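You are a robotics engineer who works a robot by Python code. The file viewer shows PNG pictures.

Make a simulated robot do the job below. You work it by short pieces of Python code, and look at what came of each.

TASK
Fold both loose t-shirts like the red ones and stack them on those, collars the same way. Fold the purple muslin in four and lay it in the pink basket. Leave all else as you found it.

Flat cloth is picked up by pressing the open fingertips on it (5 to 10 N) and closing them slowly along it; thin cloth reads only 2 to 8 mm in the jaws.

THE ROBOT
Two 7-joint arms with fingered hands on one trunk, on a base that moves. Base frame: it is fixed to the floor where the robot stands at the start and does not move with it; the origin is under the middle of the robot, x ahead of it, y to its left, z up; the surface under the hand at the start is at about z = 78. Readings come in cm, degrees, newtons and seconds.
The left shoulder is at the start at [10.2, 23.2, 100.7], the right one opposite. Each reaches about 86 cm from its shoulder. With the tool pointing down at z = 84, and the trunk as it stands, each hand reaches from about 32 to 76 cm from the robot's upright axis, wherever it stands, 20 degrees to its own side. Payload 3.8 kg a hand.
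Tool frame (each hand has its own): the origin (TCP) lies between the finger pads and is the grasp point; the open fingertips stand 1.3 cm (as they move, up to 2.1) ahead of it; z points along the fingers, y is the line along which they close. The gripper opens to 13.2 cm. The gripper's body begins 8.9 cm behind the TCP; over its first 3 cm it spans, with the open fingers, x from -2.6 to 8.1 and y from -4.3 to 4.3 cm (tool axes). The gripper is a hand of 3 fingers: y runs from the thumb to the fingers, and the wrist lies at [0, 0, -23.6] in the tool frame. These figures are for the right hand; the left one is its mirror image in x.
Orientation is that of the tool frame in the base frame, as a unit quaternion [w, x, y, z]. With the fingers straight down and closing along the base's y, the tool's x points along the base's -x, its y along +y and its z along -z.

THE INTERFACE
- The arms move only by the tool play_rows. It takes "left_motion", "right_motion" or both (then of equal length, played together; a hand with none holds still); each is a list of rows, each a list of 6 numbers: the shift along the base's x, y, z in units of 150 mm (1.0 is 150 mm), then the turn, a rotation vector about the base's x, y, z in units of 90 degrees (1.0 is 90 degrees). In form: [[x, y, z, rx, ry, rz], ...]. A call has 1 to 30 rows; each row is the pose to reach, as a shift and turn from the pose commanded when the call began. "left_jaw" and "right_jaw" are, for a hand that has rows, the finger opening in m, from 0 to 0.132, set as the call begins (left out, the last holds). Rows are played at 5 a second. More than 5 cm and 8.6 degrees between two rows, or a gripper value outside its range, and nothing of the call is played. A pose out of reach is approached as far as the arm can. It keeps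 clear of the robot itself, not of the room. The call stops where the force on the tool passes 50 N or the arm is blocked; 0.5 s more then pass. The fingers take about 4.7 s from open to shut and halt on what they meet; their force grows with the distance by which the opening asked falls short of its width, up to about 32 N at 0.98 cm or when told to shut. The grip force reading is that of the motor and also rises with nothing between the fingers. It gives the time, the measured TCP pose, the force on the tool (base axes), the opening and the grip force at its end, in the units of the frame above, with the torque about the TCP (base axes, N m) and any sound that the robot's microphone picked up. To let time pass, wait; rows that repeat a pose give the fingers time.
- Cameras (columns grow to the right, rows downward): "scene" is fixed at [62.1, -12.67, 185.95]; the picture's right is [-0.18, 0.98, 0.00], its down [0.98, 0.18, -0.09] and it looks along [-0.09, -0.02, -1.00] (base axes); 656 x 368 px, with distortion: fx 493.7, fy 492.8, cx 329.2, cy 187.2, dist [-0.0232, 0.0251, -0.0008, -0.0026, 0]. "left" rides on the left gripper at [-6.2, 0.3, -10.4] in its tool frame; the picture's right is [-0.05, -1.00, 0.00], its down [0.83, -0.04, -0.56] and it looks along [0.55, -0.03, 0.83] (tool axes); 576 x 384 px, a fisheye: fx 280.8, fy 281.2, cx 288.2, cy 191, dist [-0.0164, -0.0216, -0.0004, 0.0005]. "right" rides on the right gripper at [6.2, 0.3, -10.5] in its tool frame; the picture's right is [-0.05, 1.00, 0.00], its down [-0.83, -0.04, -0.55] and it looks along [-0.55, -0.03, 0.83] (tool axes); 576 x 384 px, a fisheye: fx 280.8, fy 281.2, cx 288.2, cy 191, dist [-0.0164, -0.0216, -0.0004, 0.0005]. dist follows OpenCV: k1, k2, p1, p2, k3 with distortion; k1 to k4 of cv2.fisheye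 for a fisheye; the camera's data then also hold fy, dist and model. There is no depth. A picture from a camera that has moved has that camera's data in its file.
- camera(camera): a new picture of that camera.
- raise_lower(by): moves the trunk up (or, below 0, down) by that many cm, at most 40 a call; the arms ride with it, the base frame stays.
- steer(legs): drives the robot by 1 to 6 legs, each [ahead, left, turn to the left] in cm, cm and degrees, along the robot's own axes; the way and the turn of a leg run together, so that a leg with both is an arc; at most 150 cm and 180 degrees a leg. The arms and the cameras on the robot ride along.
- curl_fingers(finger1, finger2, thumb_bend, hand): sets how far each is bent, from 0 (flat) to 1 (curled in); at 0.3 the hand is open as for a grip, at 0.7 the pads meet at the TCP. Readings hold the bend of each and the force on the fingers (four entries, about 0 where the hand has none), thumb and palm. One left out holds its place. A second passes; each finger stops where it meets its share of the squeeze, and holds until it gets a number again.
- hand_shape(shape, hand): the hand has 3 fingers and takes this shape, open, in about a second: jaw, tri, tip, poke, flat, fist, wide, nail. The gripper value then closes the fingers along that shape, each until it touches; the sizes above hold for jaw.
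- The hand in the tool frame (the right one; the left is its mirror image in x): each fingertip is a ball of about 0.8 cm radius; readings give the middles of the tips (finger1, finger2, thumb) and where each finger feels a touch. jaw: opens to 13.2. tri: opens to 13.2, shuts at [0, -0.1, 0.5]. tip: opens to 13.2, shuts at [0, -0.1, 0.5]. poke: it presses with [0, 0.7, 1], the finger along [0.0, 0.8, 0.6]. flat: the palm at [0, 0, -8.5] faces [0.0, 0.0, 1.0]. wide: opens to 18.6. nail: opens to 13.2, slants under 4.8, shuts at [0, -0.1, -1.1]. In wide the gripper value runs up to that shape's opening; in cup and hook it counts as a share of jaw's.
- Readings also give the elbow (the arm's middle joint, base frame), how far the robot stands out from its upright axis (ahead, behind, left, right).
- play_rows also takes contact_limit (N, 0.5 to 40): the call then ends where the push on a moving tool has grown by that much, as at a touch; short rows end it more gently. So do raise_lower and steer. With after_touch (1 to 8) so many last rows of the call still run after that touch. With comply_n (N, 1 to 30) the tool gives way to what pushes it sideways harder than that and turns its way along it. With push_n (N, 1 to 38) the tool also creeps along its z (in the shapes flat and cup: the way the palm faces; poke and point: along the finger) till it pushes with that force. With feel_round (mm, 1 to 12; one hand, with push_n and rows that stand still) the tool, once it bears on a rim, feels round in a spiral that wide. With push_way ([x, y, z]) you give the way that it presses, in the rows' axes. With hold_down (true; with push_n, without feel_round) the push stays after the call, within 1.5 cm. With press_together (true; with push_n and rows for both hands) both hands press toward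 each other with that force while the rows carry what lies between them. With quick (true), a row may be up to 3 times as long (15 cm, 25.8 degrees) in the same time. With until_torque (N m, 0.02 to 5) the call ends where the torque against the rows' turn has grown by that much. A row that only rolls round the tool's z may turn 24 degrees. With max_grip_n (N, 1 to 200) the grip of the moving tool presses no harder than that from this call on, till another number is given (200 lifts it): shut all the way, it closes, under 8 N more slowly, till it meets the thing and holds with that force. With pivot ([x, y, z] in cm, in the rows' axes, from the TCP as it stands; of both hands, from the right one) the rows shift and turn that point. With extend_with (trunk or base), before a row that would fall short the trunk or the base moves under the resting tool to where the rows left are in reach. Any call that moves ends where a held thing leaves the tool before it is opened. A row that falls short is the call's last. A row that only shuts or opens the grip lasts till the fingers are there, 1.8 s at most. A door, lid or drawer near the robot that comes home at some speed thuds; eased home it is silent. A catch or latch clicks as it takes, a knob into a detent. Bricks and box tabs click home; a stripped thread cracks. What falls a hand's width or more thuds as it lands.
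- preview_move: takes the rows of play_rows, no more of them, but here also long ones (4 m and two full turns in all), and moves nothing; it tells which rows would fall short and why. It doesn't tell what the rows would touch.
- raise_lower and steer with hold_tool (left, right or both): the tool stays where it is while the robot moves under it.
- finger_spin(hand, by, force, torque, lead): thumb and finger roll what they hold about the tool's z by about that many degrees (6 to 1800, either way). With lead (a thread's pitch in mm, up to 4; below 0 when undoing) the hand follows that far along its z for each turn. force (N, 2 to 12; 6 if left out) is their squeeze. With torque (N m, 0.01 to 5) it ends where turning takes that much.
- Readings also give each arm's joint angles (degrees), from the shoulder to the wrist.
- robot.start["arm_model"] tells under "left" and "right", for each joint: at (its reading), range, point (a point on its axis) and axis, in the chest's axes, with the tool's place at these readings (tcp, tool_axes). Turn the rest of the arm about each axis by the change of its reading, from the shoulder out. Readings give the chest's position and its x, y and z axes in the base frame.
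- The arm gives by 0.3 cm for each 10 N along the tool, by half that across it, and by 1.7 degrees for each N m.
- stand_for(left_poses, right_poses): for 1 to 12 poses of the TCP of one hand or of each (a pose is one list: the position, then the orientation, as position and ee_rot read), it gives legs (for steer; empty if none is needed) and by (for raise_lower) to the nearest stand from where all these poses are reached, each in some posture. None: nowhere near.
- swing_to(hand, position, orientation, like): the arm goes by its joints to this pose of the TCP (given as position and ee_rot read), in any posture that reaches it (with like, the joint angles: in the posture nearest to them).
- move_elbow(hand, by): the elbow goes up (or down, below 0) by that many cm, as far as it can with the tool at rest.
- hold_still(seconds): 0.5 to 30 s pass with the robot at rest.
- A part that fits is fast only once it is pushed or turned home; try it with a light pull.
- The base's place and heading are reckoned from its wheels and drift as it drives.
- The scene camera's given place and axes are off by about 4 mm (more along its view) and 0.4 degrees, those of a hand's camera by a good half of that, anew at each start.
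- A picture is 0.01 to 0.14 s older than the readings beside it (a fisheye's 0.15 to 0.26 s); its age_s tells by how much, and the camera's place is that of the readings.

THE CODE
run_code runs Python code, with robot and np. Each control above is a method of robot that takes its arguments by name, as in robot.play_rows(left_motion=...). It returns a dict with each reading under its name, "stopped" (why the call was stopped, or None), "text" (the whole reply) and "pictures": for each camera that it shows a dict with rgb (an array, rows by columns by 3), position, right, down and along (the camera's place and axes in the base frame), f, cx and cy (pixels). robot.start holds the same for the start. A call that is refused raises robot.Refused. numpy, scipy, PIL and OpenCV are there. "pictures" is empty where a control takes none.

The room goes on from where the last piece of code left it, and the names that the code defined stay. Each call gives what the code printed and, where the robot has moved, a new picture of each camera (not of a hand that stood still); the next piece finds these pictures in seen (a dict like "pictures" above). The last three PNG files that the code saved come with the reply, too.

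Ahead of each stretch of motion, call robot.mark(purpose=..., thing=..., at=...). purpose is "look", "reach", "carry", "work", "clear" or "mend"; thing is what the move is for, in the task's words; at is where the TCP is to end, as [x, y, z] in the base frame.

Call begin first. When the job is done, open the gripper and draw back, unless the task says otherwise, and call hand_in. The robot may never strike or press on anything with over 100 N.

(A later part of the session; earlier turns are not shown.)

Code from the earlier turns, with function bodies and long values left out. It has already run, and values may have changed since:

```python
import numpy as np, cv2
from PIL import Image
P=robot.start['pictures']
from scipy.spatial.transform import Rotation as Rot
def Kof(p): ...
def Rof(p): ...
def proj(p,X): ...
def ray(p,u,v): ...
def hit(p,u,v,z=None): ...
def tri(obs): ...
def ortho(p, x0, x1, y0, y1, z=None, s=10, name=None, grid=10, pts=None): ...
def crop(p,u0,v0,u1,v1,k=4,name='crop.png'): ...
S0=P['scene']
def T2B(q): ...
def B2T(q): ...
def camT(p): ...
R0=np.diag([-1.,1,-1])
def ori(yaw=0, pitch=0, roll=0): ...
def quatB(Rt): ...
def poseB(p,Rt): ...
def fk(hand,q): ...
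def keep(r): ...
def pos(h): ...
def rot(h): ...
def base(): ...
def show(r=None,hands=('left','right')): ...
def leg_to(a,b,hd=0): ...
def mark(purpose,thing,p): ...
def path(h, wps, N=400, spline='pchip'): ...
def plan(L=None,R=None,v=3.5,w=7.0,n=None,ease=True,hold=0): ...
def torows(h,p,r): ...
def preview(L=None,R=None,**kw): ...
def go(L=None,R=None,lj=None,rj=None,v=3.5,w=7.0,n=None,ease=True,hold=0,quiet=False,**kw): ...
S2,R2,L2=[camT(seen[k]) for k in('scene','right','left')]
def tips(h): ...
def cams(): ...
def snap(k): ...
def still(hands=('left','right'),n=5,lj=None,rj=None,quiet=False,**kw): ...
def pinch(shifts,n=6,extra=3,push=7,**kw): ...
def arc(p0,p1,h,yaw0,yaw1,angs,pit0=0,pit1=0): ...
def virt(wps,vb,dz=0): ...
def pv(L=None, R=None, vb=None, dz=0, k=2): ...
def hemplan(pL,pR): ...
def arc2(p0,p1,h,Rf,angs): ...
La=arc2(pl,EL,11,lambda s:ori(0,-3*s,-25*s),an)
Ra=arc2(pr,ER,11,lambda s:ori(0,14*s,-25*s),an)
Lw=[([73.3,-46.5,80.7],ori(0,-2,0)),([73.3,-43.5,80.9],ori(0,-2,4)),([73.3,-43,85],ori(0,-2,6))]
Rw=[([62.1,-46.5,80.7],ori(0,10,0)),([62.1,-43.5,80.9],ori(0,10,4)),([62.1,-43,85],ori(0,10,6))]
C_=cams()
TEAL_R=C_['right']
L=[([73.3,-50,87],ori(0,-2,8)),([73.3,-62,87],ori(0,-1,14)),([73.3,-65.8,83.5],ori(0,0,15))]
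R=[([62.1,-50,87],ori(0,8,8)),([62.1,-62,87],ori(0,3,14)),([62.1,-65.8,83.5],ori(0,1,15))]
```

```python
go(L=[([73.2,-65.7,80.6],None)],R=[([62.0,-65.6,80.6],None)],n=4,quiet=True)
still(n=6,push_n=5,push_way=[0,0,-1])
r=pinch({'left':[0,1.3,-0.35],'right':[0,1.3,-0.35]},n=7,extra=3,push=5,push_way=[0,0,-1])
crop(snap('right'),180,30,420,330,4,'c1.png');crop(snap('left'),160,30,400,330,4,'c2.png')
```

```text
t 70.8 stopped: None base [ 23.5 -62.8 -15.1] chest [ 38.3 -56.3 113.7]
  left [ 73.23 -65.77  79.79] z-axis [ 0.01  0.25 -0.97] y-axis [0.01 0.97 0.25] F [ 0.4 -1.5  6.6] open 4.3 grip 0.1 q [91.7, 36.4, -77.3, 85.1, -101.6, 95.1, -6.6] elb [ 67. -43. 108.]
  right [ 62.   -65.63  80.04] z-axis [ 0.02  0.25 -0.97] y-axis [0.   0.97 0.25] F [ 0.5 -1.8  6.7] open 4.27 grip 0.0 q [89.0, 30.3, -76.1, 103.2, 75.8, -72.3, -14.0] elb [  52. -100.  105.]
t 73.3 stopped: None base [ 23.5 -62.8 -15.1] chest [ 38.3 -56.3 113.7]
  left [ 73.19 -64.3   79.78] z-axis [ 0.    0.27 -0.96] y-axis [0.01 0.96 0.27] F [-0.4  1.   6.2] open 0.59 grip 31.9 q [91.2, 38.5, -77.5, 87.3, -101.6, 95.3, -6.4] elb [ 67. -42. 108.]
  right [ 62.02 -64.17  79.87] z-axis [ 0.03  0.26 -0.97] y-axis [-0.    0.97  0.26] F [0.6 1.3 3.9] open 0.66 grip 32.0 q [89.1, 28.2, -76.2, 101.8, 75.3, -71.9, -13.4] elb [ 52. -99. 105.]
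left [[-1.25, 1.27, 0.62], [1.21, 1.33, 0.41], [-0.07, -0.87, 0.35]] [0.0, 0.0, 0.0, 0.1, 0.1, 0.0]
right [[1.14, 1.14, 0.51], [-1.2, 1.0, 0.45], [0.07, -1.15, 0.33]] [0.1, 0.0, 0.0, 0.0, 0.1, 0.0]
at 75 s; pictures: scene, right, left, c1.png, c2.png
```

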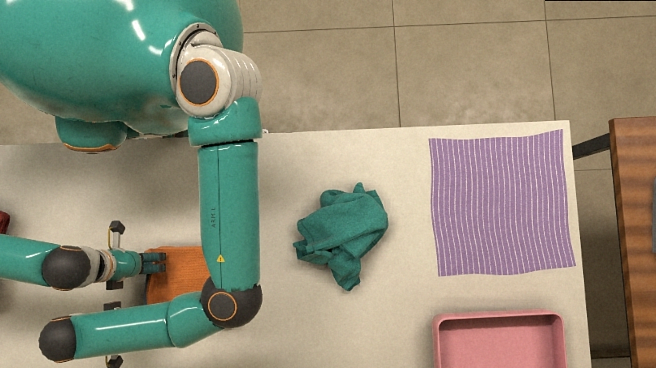

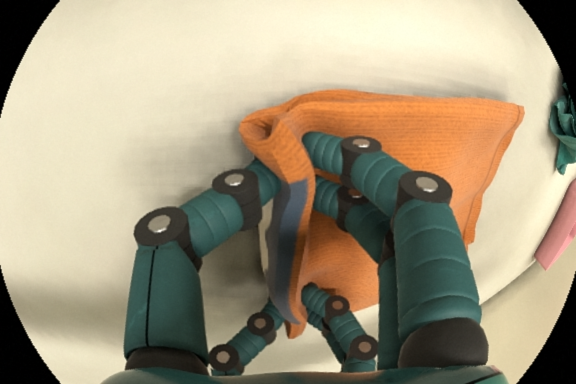

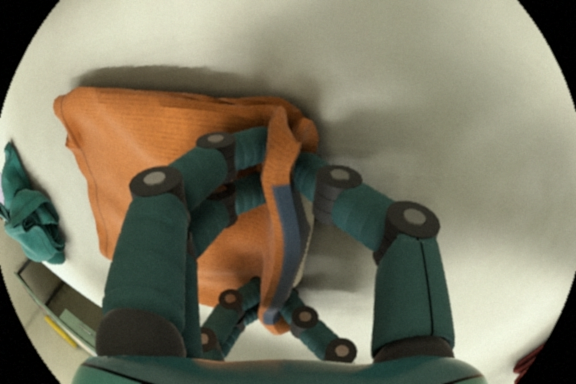

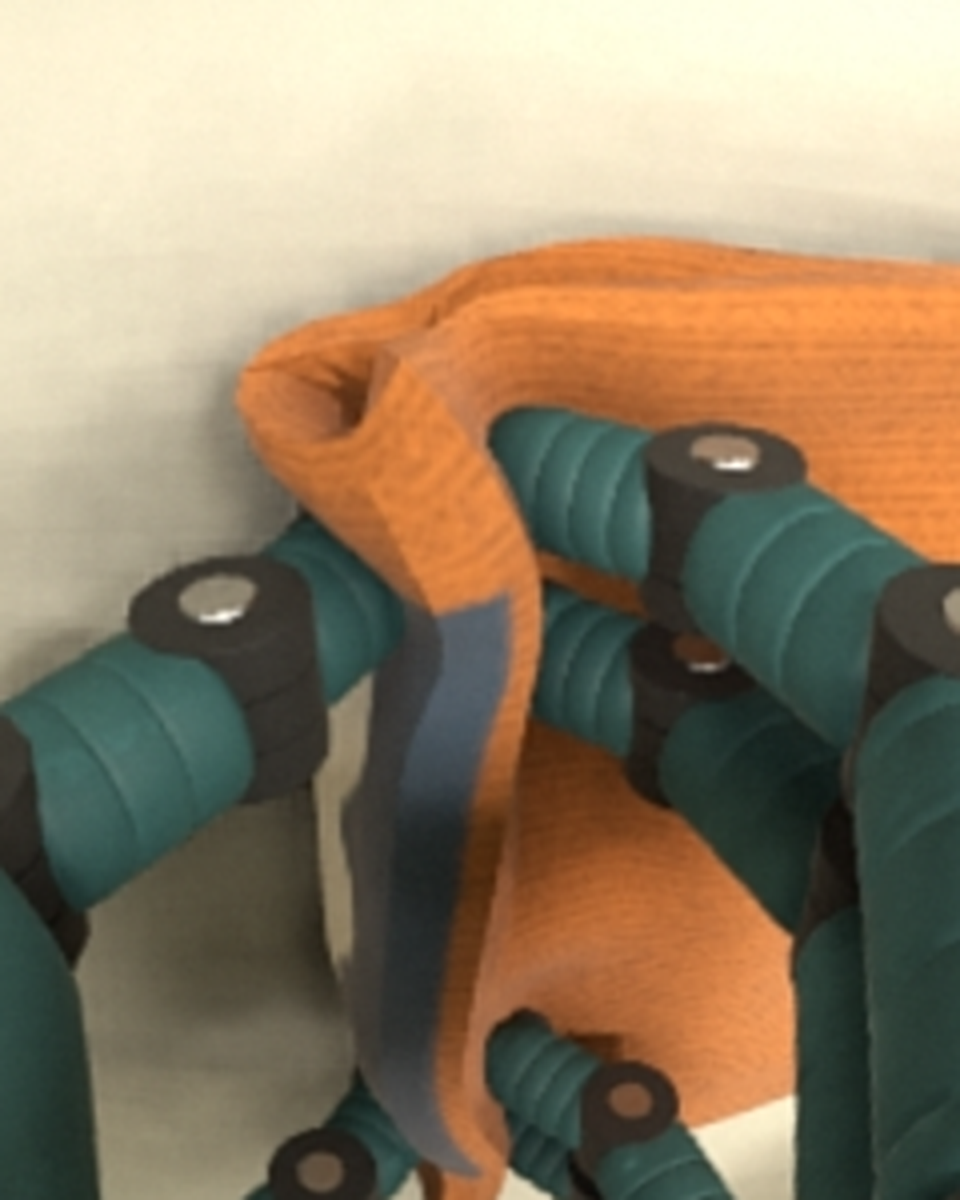

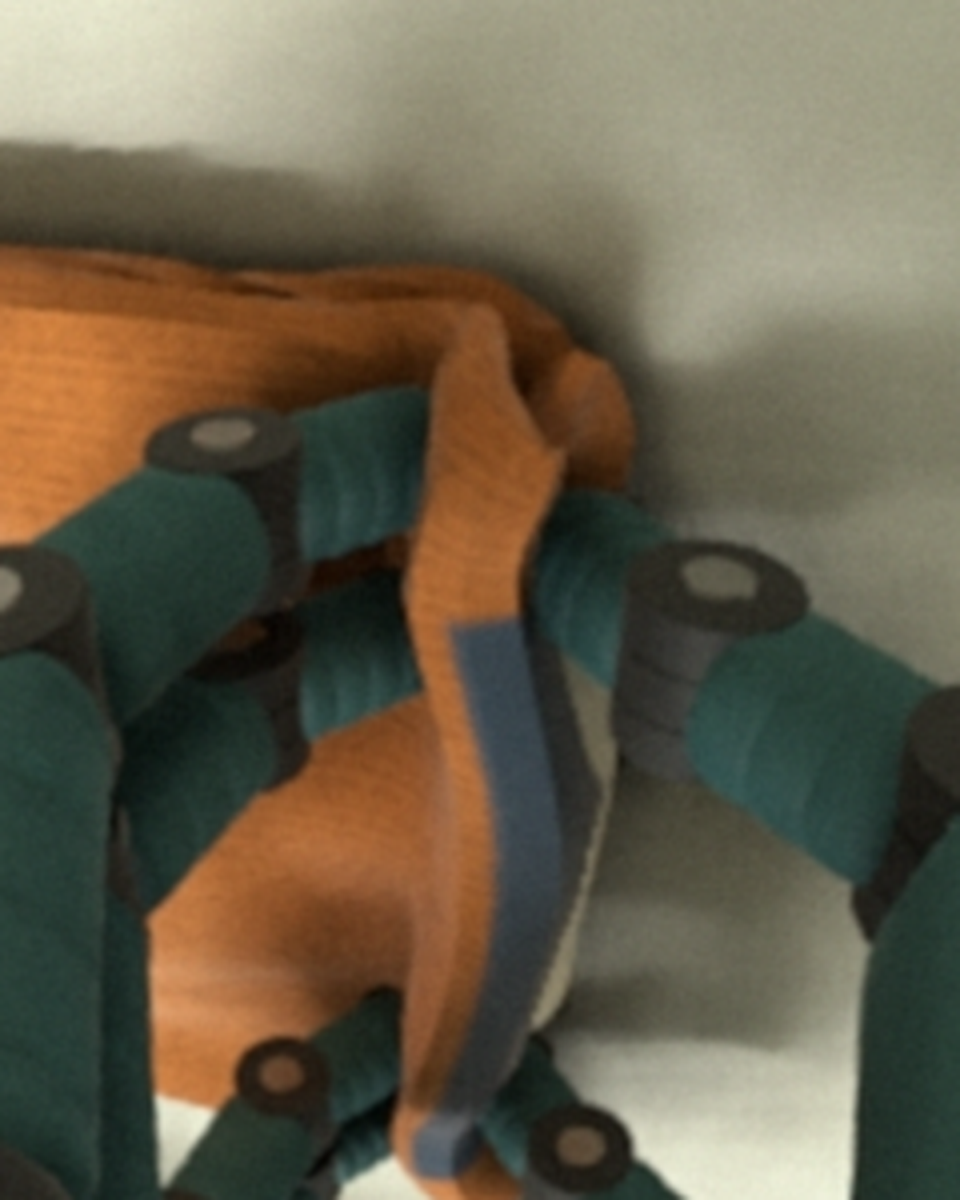

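```python
def pair(c,psi,tau,hs):
    Rz=Rot.from_euler('z',psi,degrees=True).as_matrix(); Rm=Rz@Rot.from_euler('x',tau,degrees=True).as_matrix()@R0
    c=np.array(c,float); d=Rz@np.array([hs,0,0])
    return (c+d,Rm),(c-d,Rm)
def pairs(lst,hs):
    o=[pair(c,p,t,hs) for c,p,t in lst]; return [x[0] for x in o],[x[1] for x in o]
L,R=pairs([([67.6,-62.5,86],0,12),([68,-61.5,94],0,6),([69.5,-63,101],8,0),([74,-69,105],35,-6),([80,-76,106],62,-12),([85.3,-79.4,106],75,-18)],5.6)
x=pv(L,R)
if 'fall short' not in x['text']:
    mark('carry','orange t-shirt',[47.5,-109.5,83])
    go(L,R,v=3.0,w=6)
```

```text
None | every row is in reach
t 81.1 stopped: None base [ 23.5 -62.8 -15.1] chest [ 38.3 -56.3 113.9]
  left [ 86.82 -74.06 105.75] z-axis [ 0.31 -0.08 -0.95] y-axis [-0.92  0.24 -0.32] F [-0.1 -0.9 -0.2] open 0.53 grip 31.7 q [113.4, 37.6, -65.7, 66.4, -100.2, 92.2, 53.1] elb [ 67. -46. 121.]
  right [ 83.78 -84.93 105.72] z-axis [ 0.3  -0.09 -0.95] y-axis [-0.92  0.25 -0.31] F [-0.3  0.9 -0.3] open 0.66 grip 31.9 q [115.5, 37.1, -69.3, 65.2, 82.5, -91.0, -126.8] elb [ 52. -99. 122.]
at 81 s; pictures: scene, right, left
```

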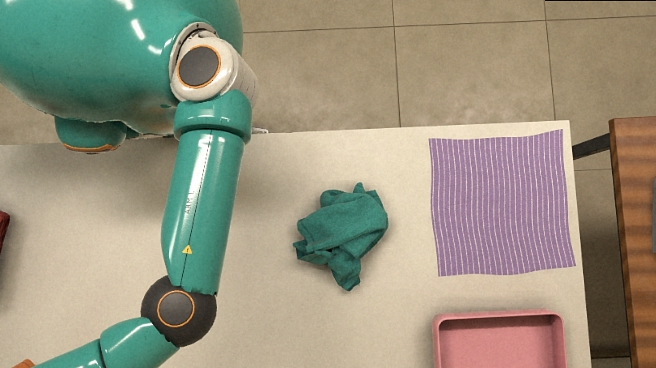

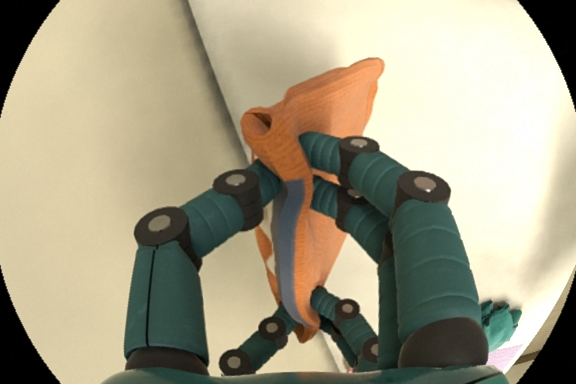

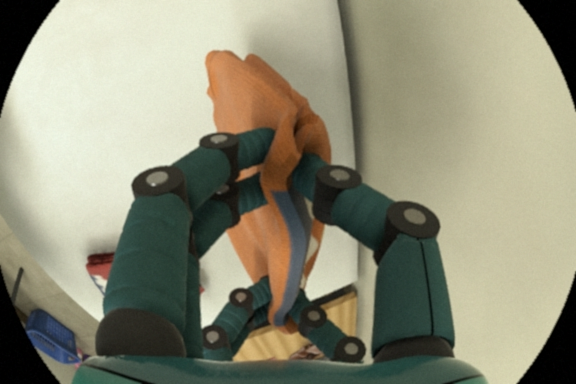

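```python
C_=cams(); c=(pos('left')+pos('right'))/2; e=(pos('left')-pos('right')); e/=np.linalg.norm(e); f=np.array([e[1],-e[0],0])
def onplane(p,u,v,n,d):
    r_=ray(p,u,v); return p['position']+r_*((d-p['position']@n)/(r_@n))
for k,(u,v),s in(('left',(213,52),8.5),('left',(252,55),8),('right',(380,60),-8.5)):
    q=onplane(C_[k],u,v,e,c@e+s)-c; print(k,round(q@f,1),round(q[2],1))
r=keep(robot.steer(legs=[leg_to(5.5,-96.9,-9.5)])); show()
```

```text
left -1.3 -25.8
left 3.5 -25.1
right -3.5 -21.5
t 87.3 stopped: None base [  5.1 -96.9  -9.5] chest [ 28.3 -93.4 113.9]
  left [  69.65 -101.79  105.74] z-axis [ 0.31 -0.05 -0.95] y-axis [-0.94  0.15 -0.32] F [-0.3 -1.2 -0.2] open 0.53 grip 32.1 q [113.4, 37.7, -65.7, 66.6, -100.2, 92.2, 53.1] elb [ 47. -76. 121.]
  right [  67.73 -112.91  105.71] z-axis [ 0.3  -0.06 -0.95] y-axis [-0.94  0.15 -0.31] F [-0.1  1.4 -0.2] open 0.7 grip 32.4 q [115.4, 37.1, -69.2, 65.3, 82.5, -90.8, -127.2] elb [  38. -130.  122.]
at 88 s; pictures: scene, right, left
```

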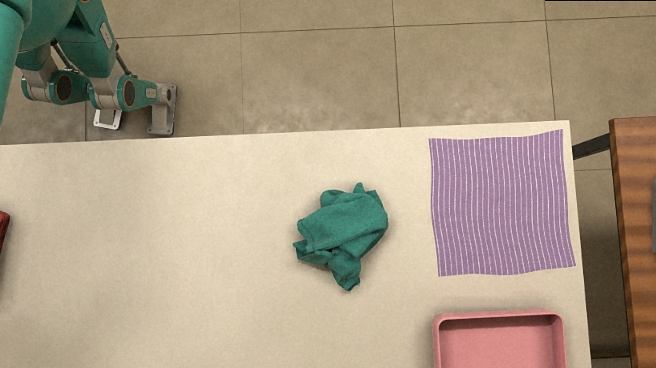

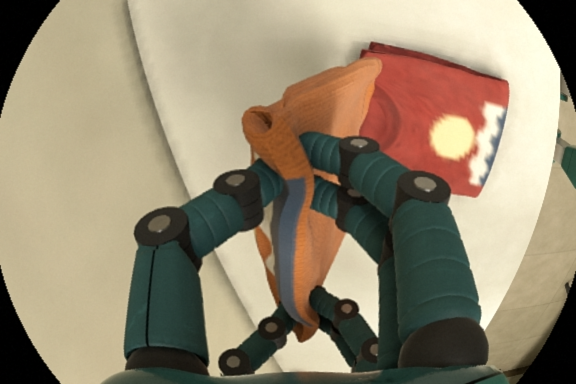

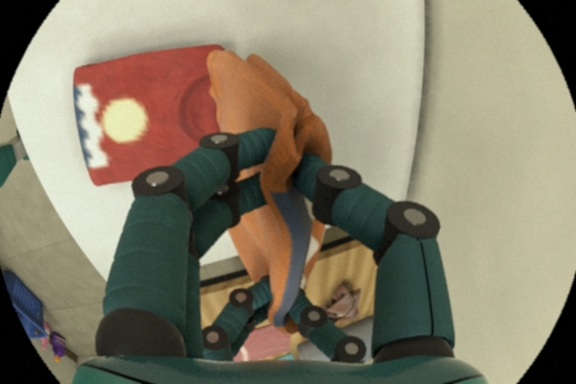

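```python
C_=cams()
ortho(C_['left'],40,80,-125,-85,z=80.1,s=20,name='o_left.png',grid=5,pts=[pos('left'),pos('right')])
ortho(C_['right'],40,80,-125,-85,z=80.1,s=20,name='o_right.png',grid=5)
print('sun',tri([(C_['left'],125,119.5),(C_['right'],452,137)]).round(1))
c=(pos('left')+pos('right'))/2; e=(pos('left')-pos('right')); e/=np.linalg.norm(e); f=np.array([e[1],-e[0],0])
for k,(u,v) in(('left',(213,52)),('left',(252,55)),('right',(380,60))):
    q=hit(C_[k],u,v,pos('left')[2]-20)-c; print(k,'fwd',round(q@f,1),'lat',round(q@e,1))
```

```text
sun [  55.2 -104.1   79.6]
left fwd -1.7 lat 9.0
left fwd 2.5 lat 8.5
right fwd -3.5 lat -8.7
at 88 s; pictures: o_left.png, o_right.png
```

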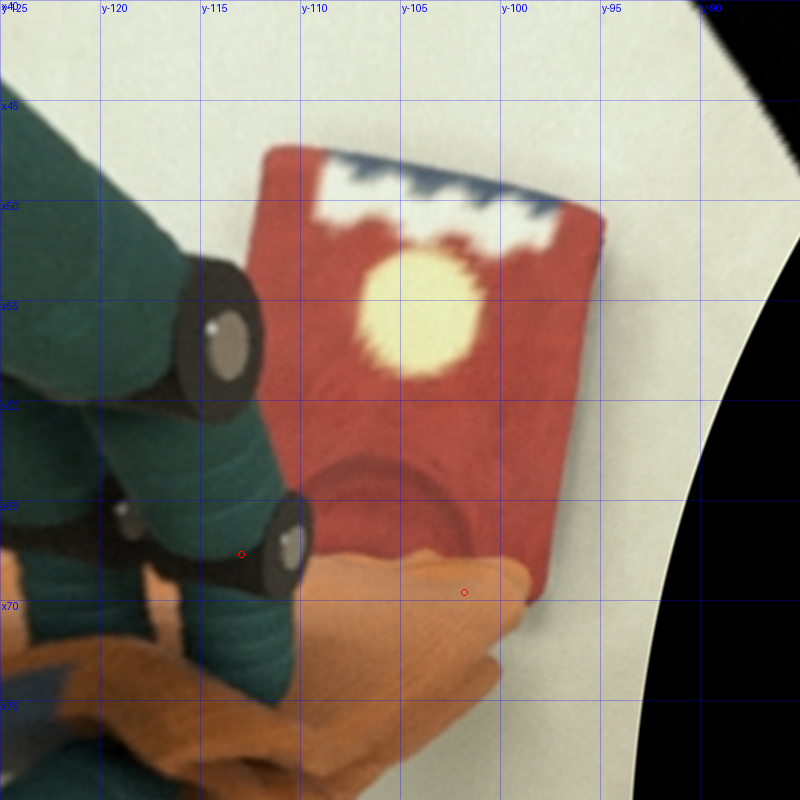

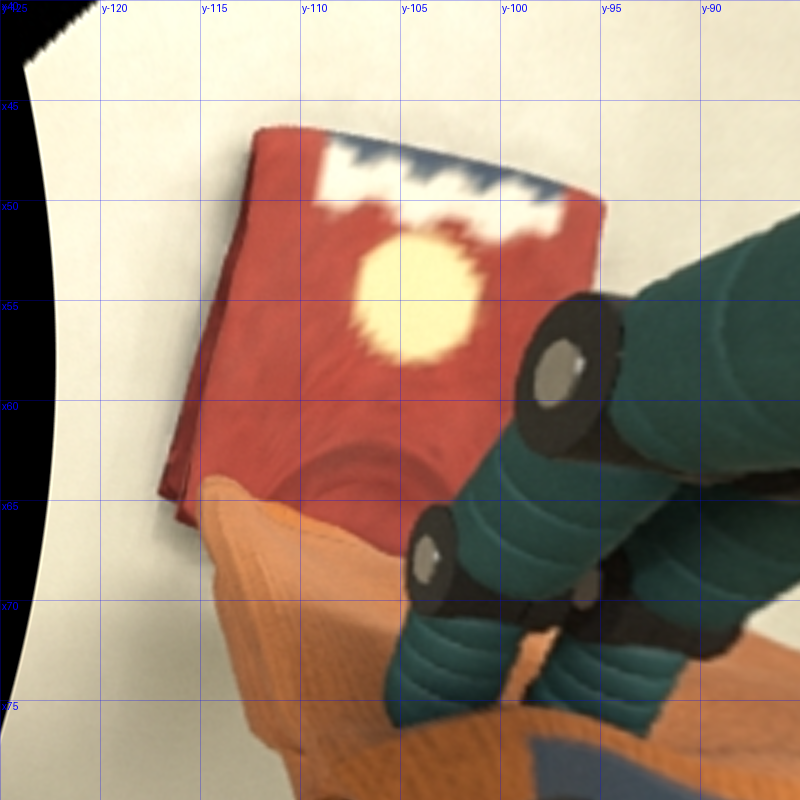

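```python
def laydown(F,ang,zc,rad,cen,phis,tau0,tau1,zend):
    d=np.array([np.cos(np.radians(ang)),np.sin(np.radians(ang)),0]); out=[]
    for ph in phis:
        s=np.clip(ph/phis[-1],0,1)
        c=np.array([F[0],F[1],zc])+d*(cen-rad*np.sin(np.radians(ph)))+np.array([0,0,rad*np.cos(np.radians(ph))])
        c[2]=max(c[2],zend)
        out.append((c,90+ang,tau0+(tau1-tau0)*s))
    return out
F=(48.1,-103.4); ang=-10.3
lst=laydown(F,ang,80.4,20.3,21.7,[-3,12,25,40,55,70,83],-12,-45,82.9)
lst[0][0][2]+=1.5
L,R=pairs(lst,5.63)
for l in lst: print(l[0].round(1),l[2])
x=pv(L,R)
if 'fall short' not in x['text']:
    go(L[:4],R[:4],v=2.0)
```

```text
[  70.5 -107.5  102.2] -12.0
[  65.3 -106.5  100.3] -16.771084337349397
[  61.  -105.7   98.8] -21.93975903614458
[  56.6 -104.9   96. ] -27.903614457831324
[  53.1 -104.3   92. ] -33.86746987951807
[  50.7 -103.9   87.3] -39.83132530120482
[  49.6 -103.7   82.9] -45.0
None | every row is in reach
t 91.1 stopped: None base [  5.1 -96.9  -9.5] chest [ 28.3 -93.5 113.8]
  left [ 57.59 -99.5   96.  ] z-axis [ 0.46 -0.08 -0.88] y-axis [-0.87  0.16 -0.47] F [ 0.  -1.3  0.1] open 0.56 grip 31.8 q [100.9, 49.5, -69.3, 114.0, -115.3, 89.4, 85.6] elb [ 47. -68. 116.]
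  right [  55.49 -110.52   95.95] z-axis [ 0.46 -0.08 -0.89] y-axis [-0.87  0.16 -0.46] F [ 0.2  1.3 -0.7] open 0.7 grip 31.9 q [104.8, 47.7, -73.3, 112.4, 66.7, -88.2, -90.7] elb [  36. -137.  117.]
at 91 s; pictures: scene, right, left
```

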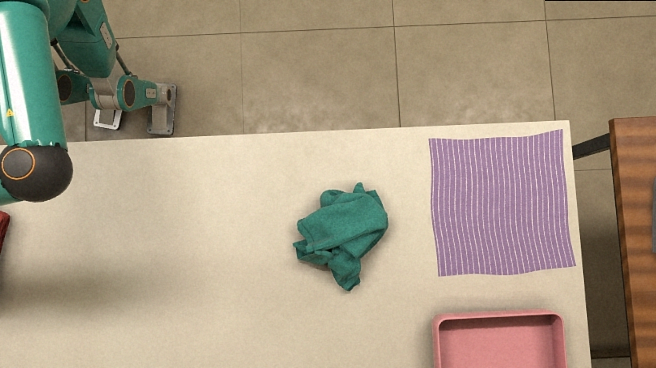

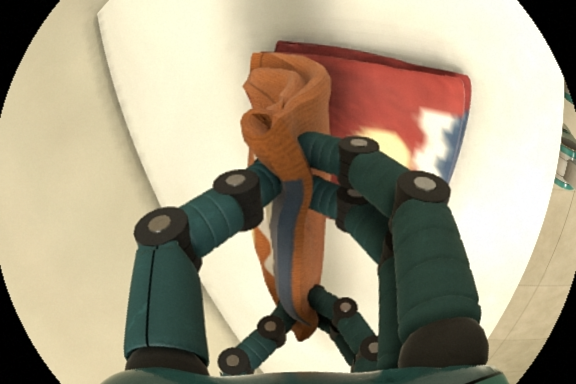

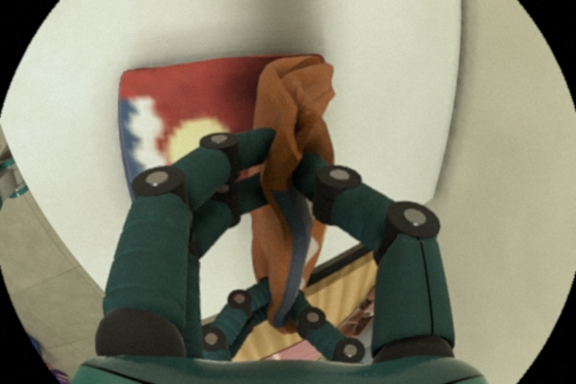

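```python
go(L[4:],R[4:],v=2.0)
ortho(snap('left'),40,80,-125,-85,z=81,s=20,name='o_left.png',grid=5,pts=[pos('left'),pos('right')])
ortho(snap('right'),40,80,-125,-85,z=81,s=20,name='o_right.png',grid=5)
```

```text
t 94.7 stopped: None base [  5.1 -96.9  -9.5] chest [ 28.1 -93.5 113.9]
  left [ 50.56 -98.2   83.39] z-axis [ 0.7  -0.13 -0.7 ] y-axis [-0.69  0.12 -0.71] F [-1.  -0.9 13.4] open 0.63 grip 32.2 q [85.2, 42.6, -88.5, 130.3, -158.8, 96.2, 109.1] elb [ 46. -68. 106.]
  right [  48.65 -109.08   83.46] z-axis [ 0.71 -0.13 -0.69] y-axis [-0.68  0.13 -0.72] F [ 0.   1.1 14. ] open 0.73 grip 31.7 q [90.8, 38.3, -93.1, 127.9, 24.1, -97.2, -64.2] elb [  36. -135.  108.]
at 96 s; pictures: scene, right, left, o_left.png, o_right.png
```

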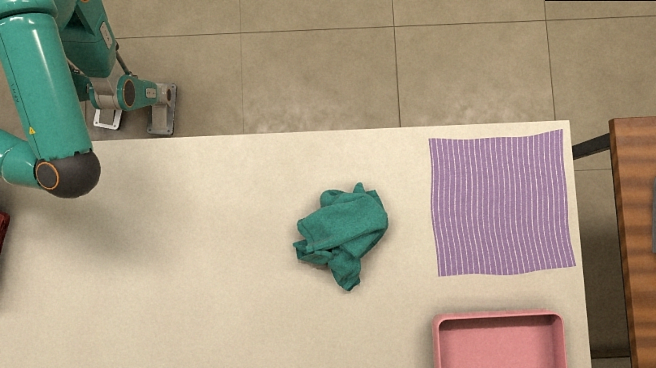

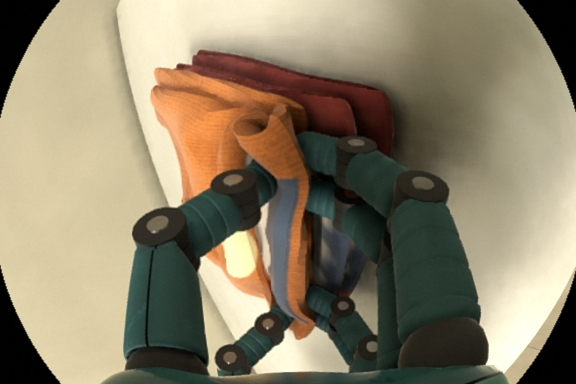

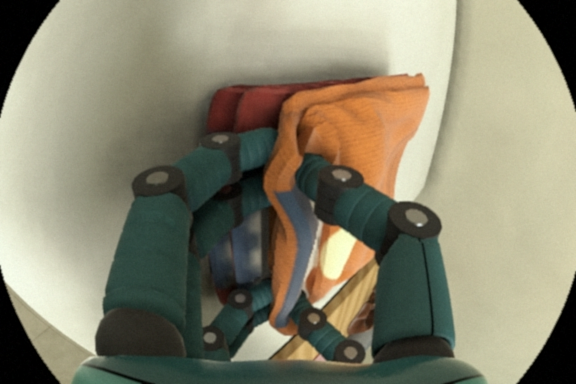

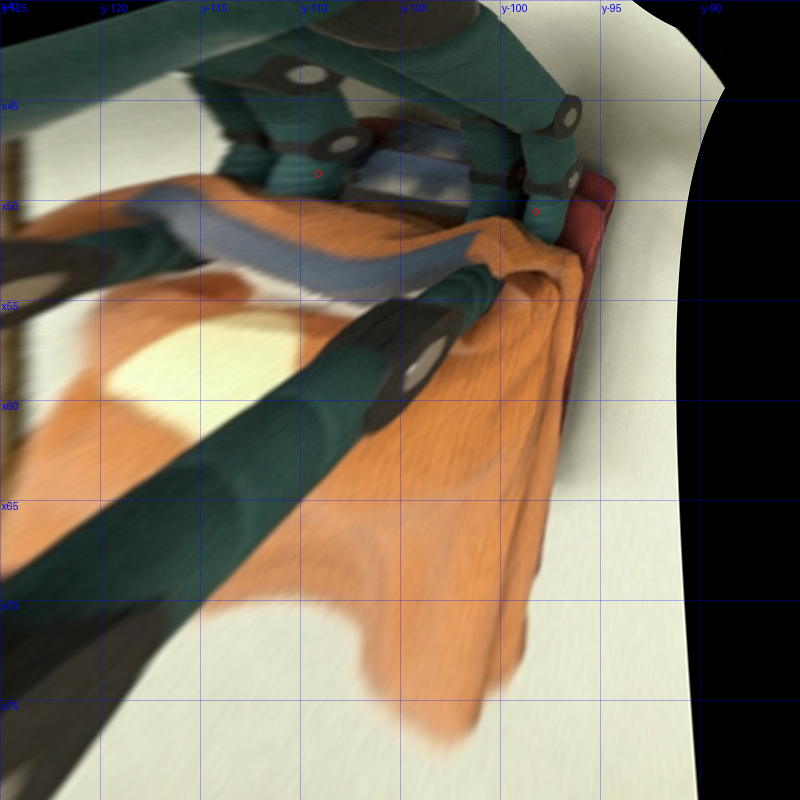

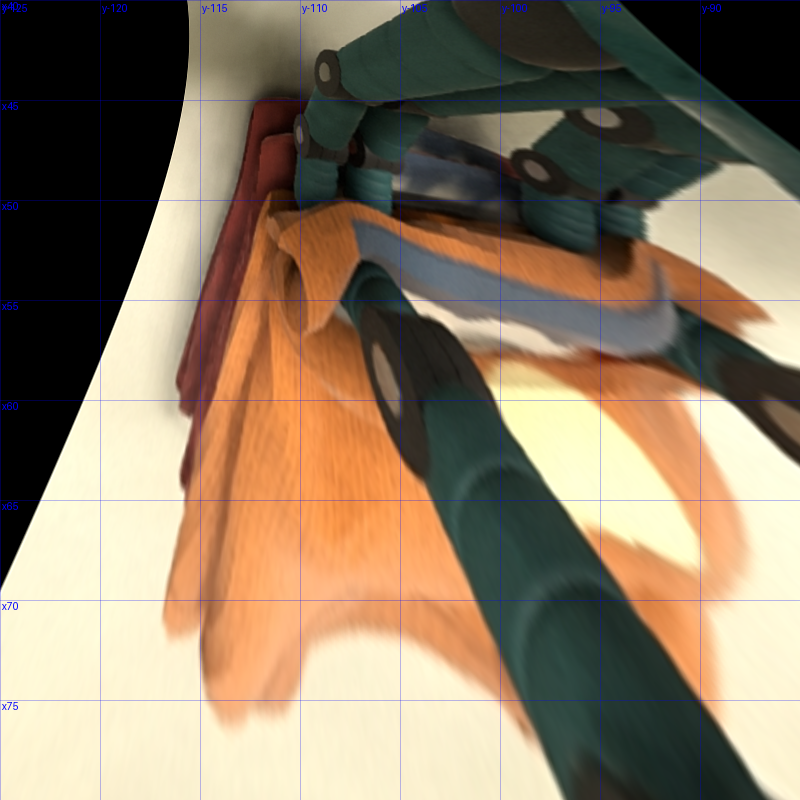

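```python
d=np.array([np.cos(np.radians(ang)),np.sin(np.radians(ang)),0])
c=(pos('left')+pos('right'))/2
L,R=pairs([(c-0.8*d+[0,0,1.1],90+ang,-45),(c-2.2*d+[0,0,1.1],90+ang-1,-45)],5.6)
go(L,R,n=4)
```

```text
t 101.9 stopped: None base [  5.1 -96.9  -9.5] chest [ 28.3 -93.5 113.9]
  left [ 48.62 -97.66  84.06] z-axis [ 0.69 -0.14 -0.71] y-axis [-0.7   0.14 -0.7 ] F [ 0.2 -2.4  1.2] open 0.59 grip 31.6 q [85.9, 43.2, -89.0, 134.7, -157.8, 98.3, 110.4] elb [ 46. -68. 106.]
  right [  46.4  -108.85   84.08] z-axis [ 0.69 -0.14 -0.71] y-axis [-0.7   0.13 -0.7 ] F [0.8 1.8 0.4] open 0.7 grip 32.3 q [91.5, 37.1, -92.6, 131.4, 27.4, -101.6, -61.7] elb [  36. -134.  108.]
at 102 s; pictures: scene, right, left
```

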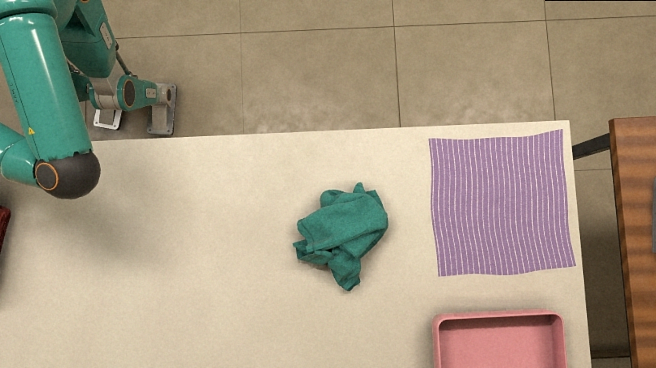

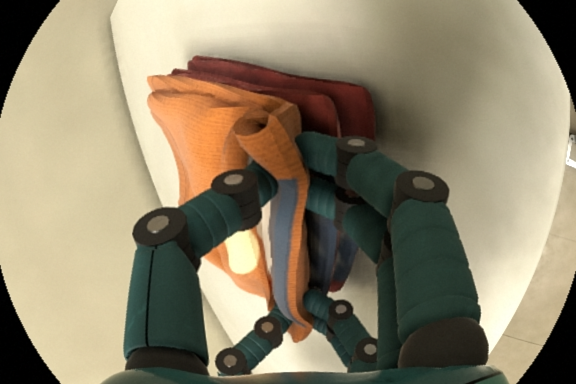

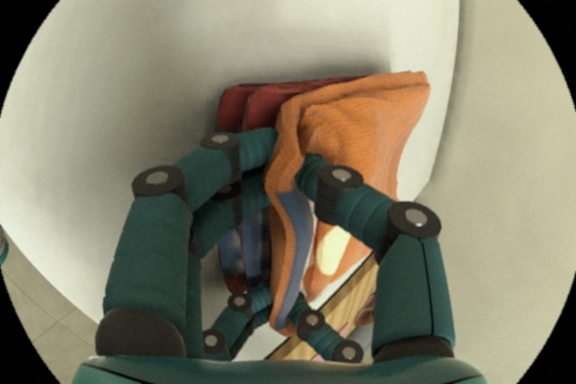

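```python
c=(pos('left')+pos('right'))/2
mark('clear','orange t-shirt',[46,-112,98])
L,R=pairs([(c-0.7*d+[0,0,0.5],90+ang-1,-43)],5.6)
go(L,R,lj=2.8,rj=2.8,n=5,ease=False,quiet=True)
L,R=pairs([(c-3.2*d+[0,0,1.6],90+ang-1,-36),(c-4.2*d+[0,0,6],90+ang-1,-22),(c+1*d+[0,0,15],90+ang-1,-5)],5.6)
L[2]=(L[2][0]+[0,4,0],L[2][1]); R[2]=(R[2][0]+[0,-4,0],R[2][1])
x=pv(L,R)
go(L,R,v=2.5)
ortho(snap('left'),40,80,-125,-85,z=82,s=20,name='o_left.png',grid=5)
ortho(snap('right'),40,80,-125,-85,z=82,s=20,name='o_right.png',grid=5)
a=ortho(camT(S0),40,80,-105,-85,z=80,s=15,grid=5); b=ortho(snap('scene'),40,80,-105,-85,z=80,s=15,grid=5)
Image.fromarray(np.hstack([a,b])).save('c.png')
```

```text
None | every row is in reach
t 107.5 stopped: None base [  5.1 -96.9  -9.5] chest [ 28.3 -93.5 113.8]
  left [ 49.55 -93.95  99.17] z-axis [ 0.08 -0.02 -1.  ] y-axis [-0.98  0.19 -0.08] F [ 0.4 -0.3  0.2] open 2.73 grip 0.0 q [98.5, 55.2, -57.3, 115.3, -87.2, 100.4, 79.9] elb [ 46. -64. 116.]
  right [  47.4  -113.01   99.12] z-axis [ 0.08 -0.01 -1.  ] y-axis [-0.98  0.19 -0.08] F [-0.2  0.4 -0.1] open 2.94 grip 0.0 q [100.9, 52.2, -59.8, 111.5, 92.4, -99.7, -96.8] elb [  34. -140.  117.]
at 107 s; pictures: scene, right, left, o_left.png, o_right.png, c.png
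```

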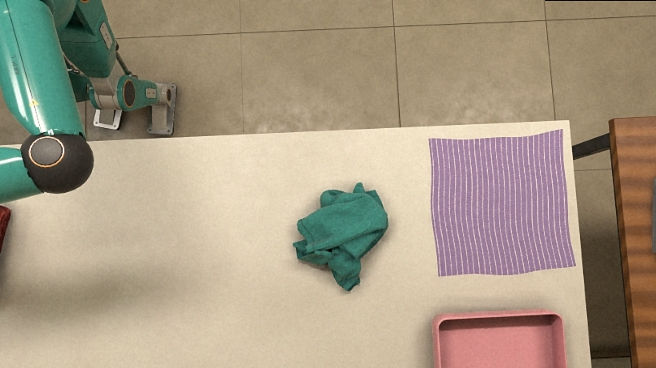

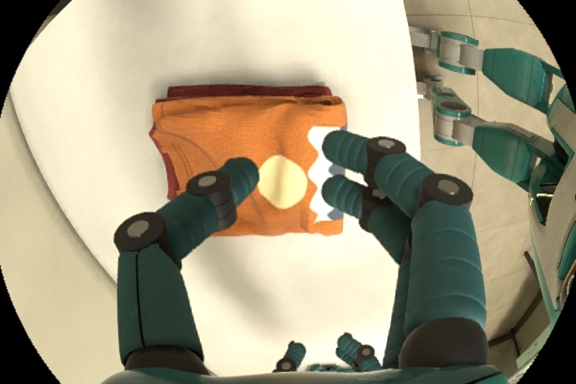

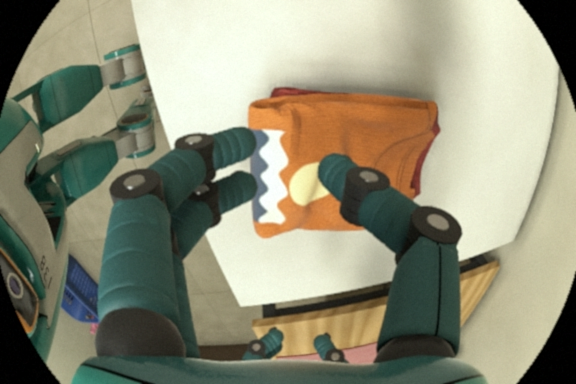

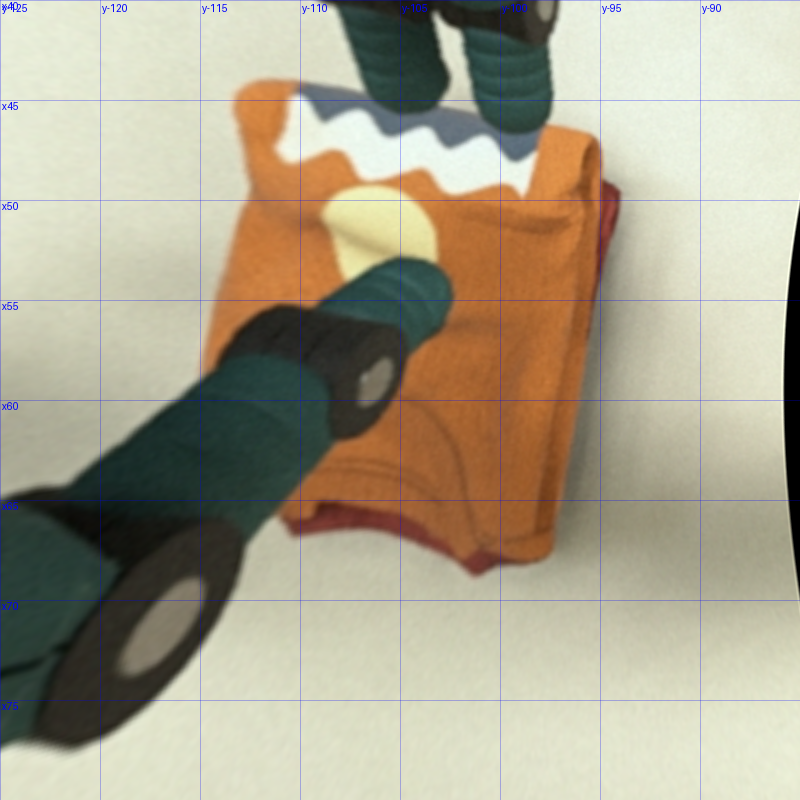

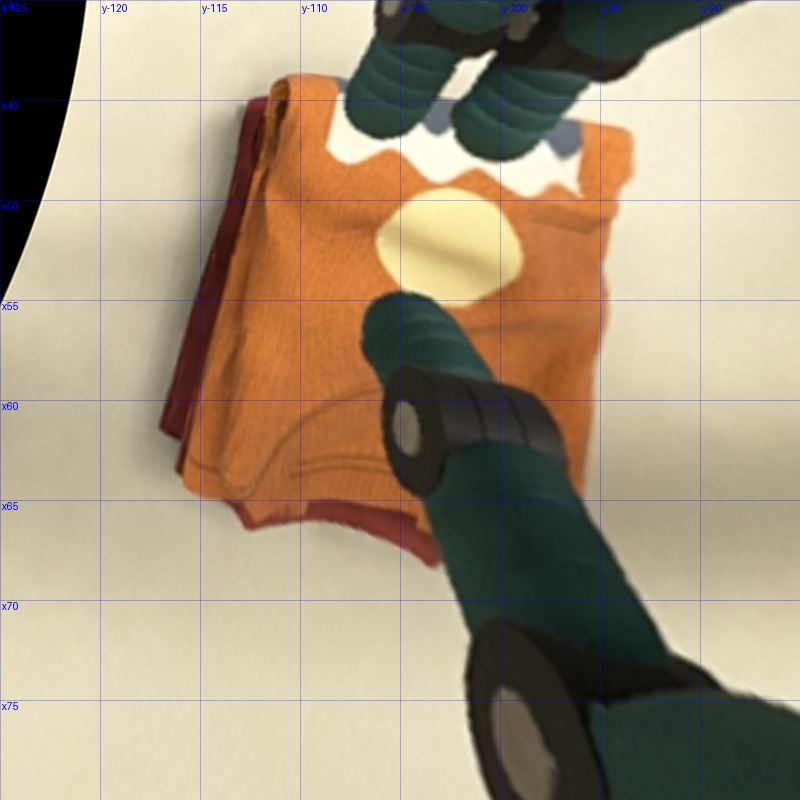

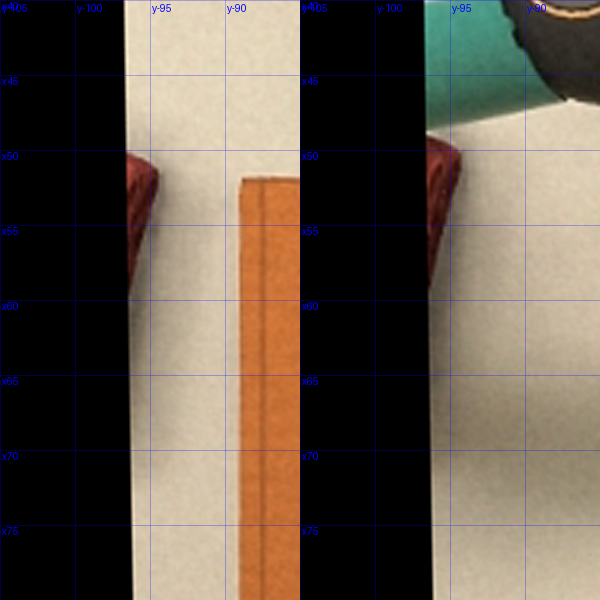

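```python
C_=cams(); OL,OR=C_['left'],C_['right']
crop(OL,230,70,460,260,5,'c1.png'); crop(OR,130,70,360,260,5,'c2.png')
```

```text
at 107 s; pictures: c1.png, c2.png
```

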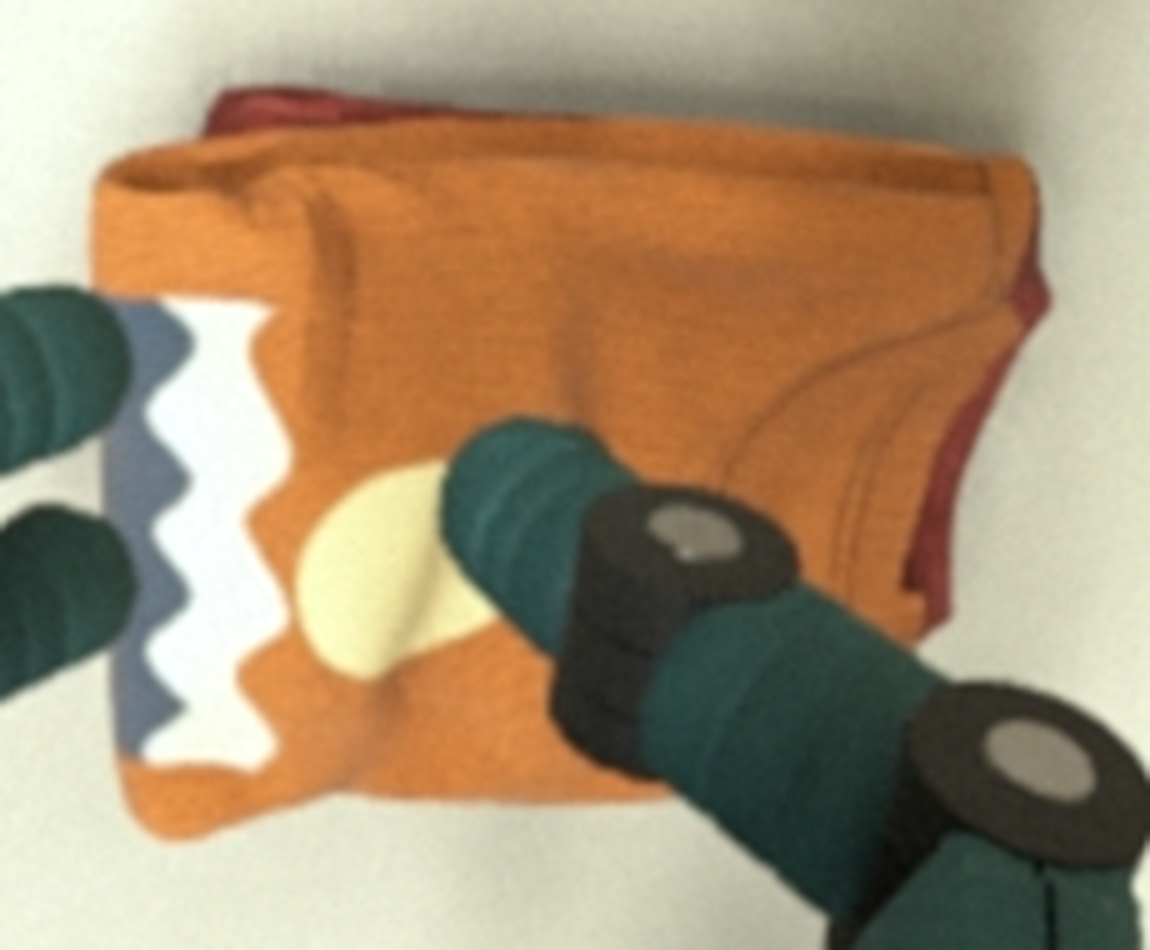

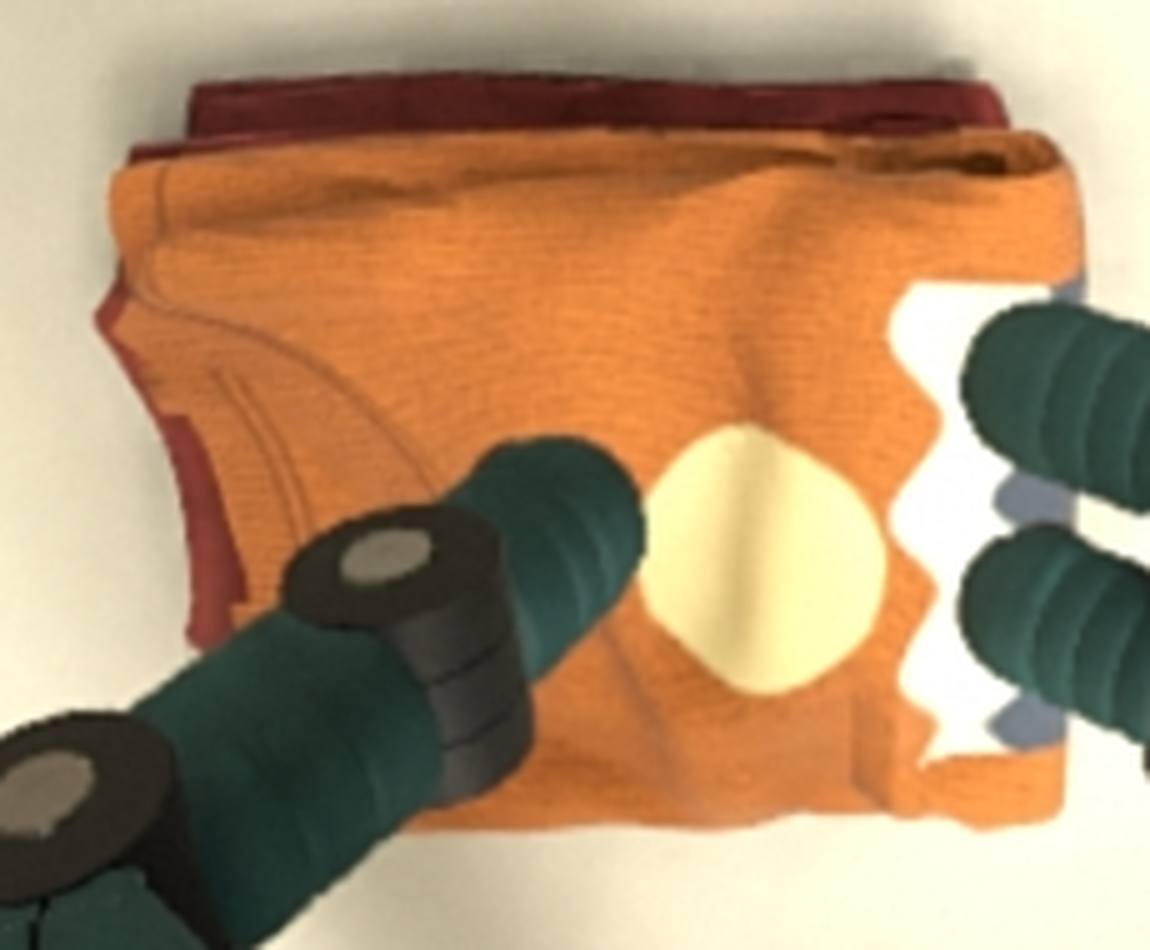

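```python
for n_,a,b in(('print corner L',(277,310),(920,768)),('sun R',(370,680),(745,425)),('print corner R',(250,770),(912,283)),('fold L',(97,200),(1062,810)),('fold R',(135,810),(1070,175))):
    print(n_,tri([(OL,230+a[0]/5,70+a[1]/5),(OR,130+b[0]/5,70+b[1]/5)]).round(1))
crop(TEAL_R,396,0,576,200,6,'c1.png'); crop(L2,35,0,150,140,8,'c2.png'); crop(P['right'],300,175,440,320,8,'c3.png')
```

```text
print corner L [ 49.6 -97.9  84.5]
sun R [  50.9 -107.2   84.4]
print corner R [  47.4 -109.5   84.1]
fold L [ 46.6 -95.3  83.8]
fold R [  44.1 -110.8   83.4]
at 107 s; pictures: c1.png, c2.png, c3.png
```

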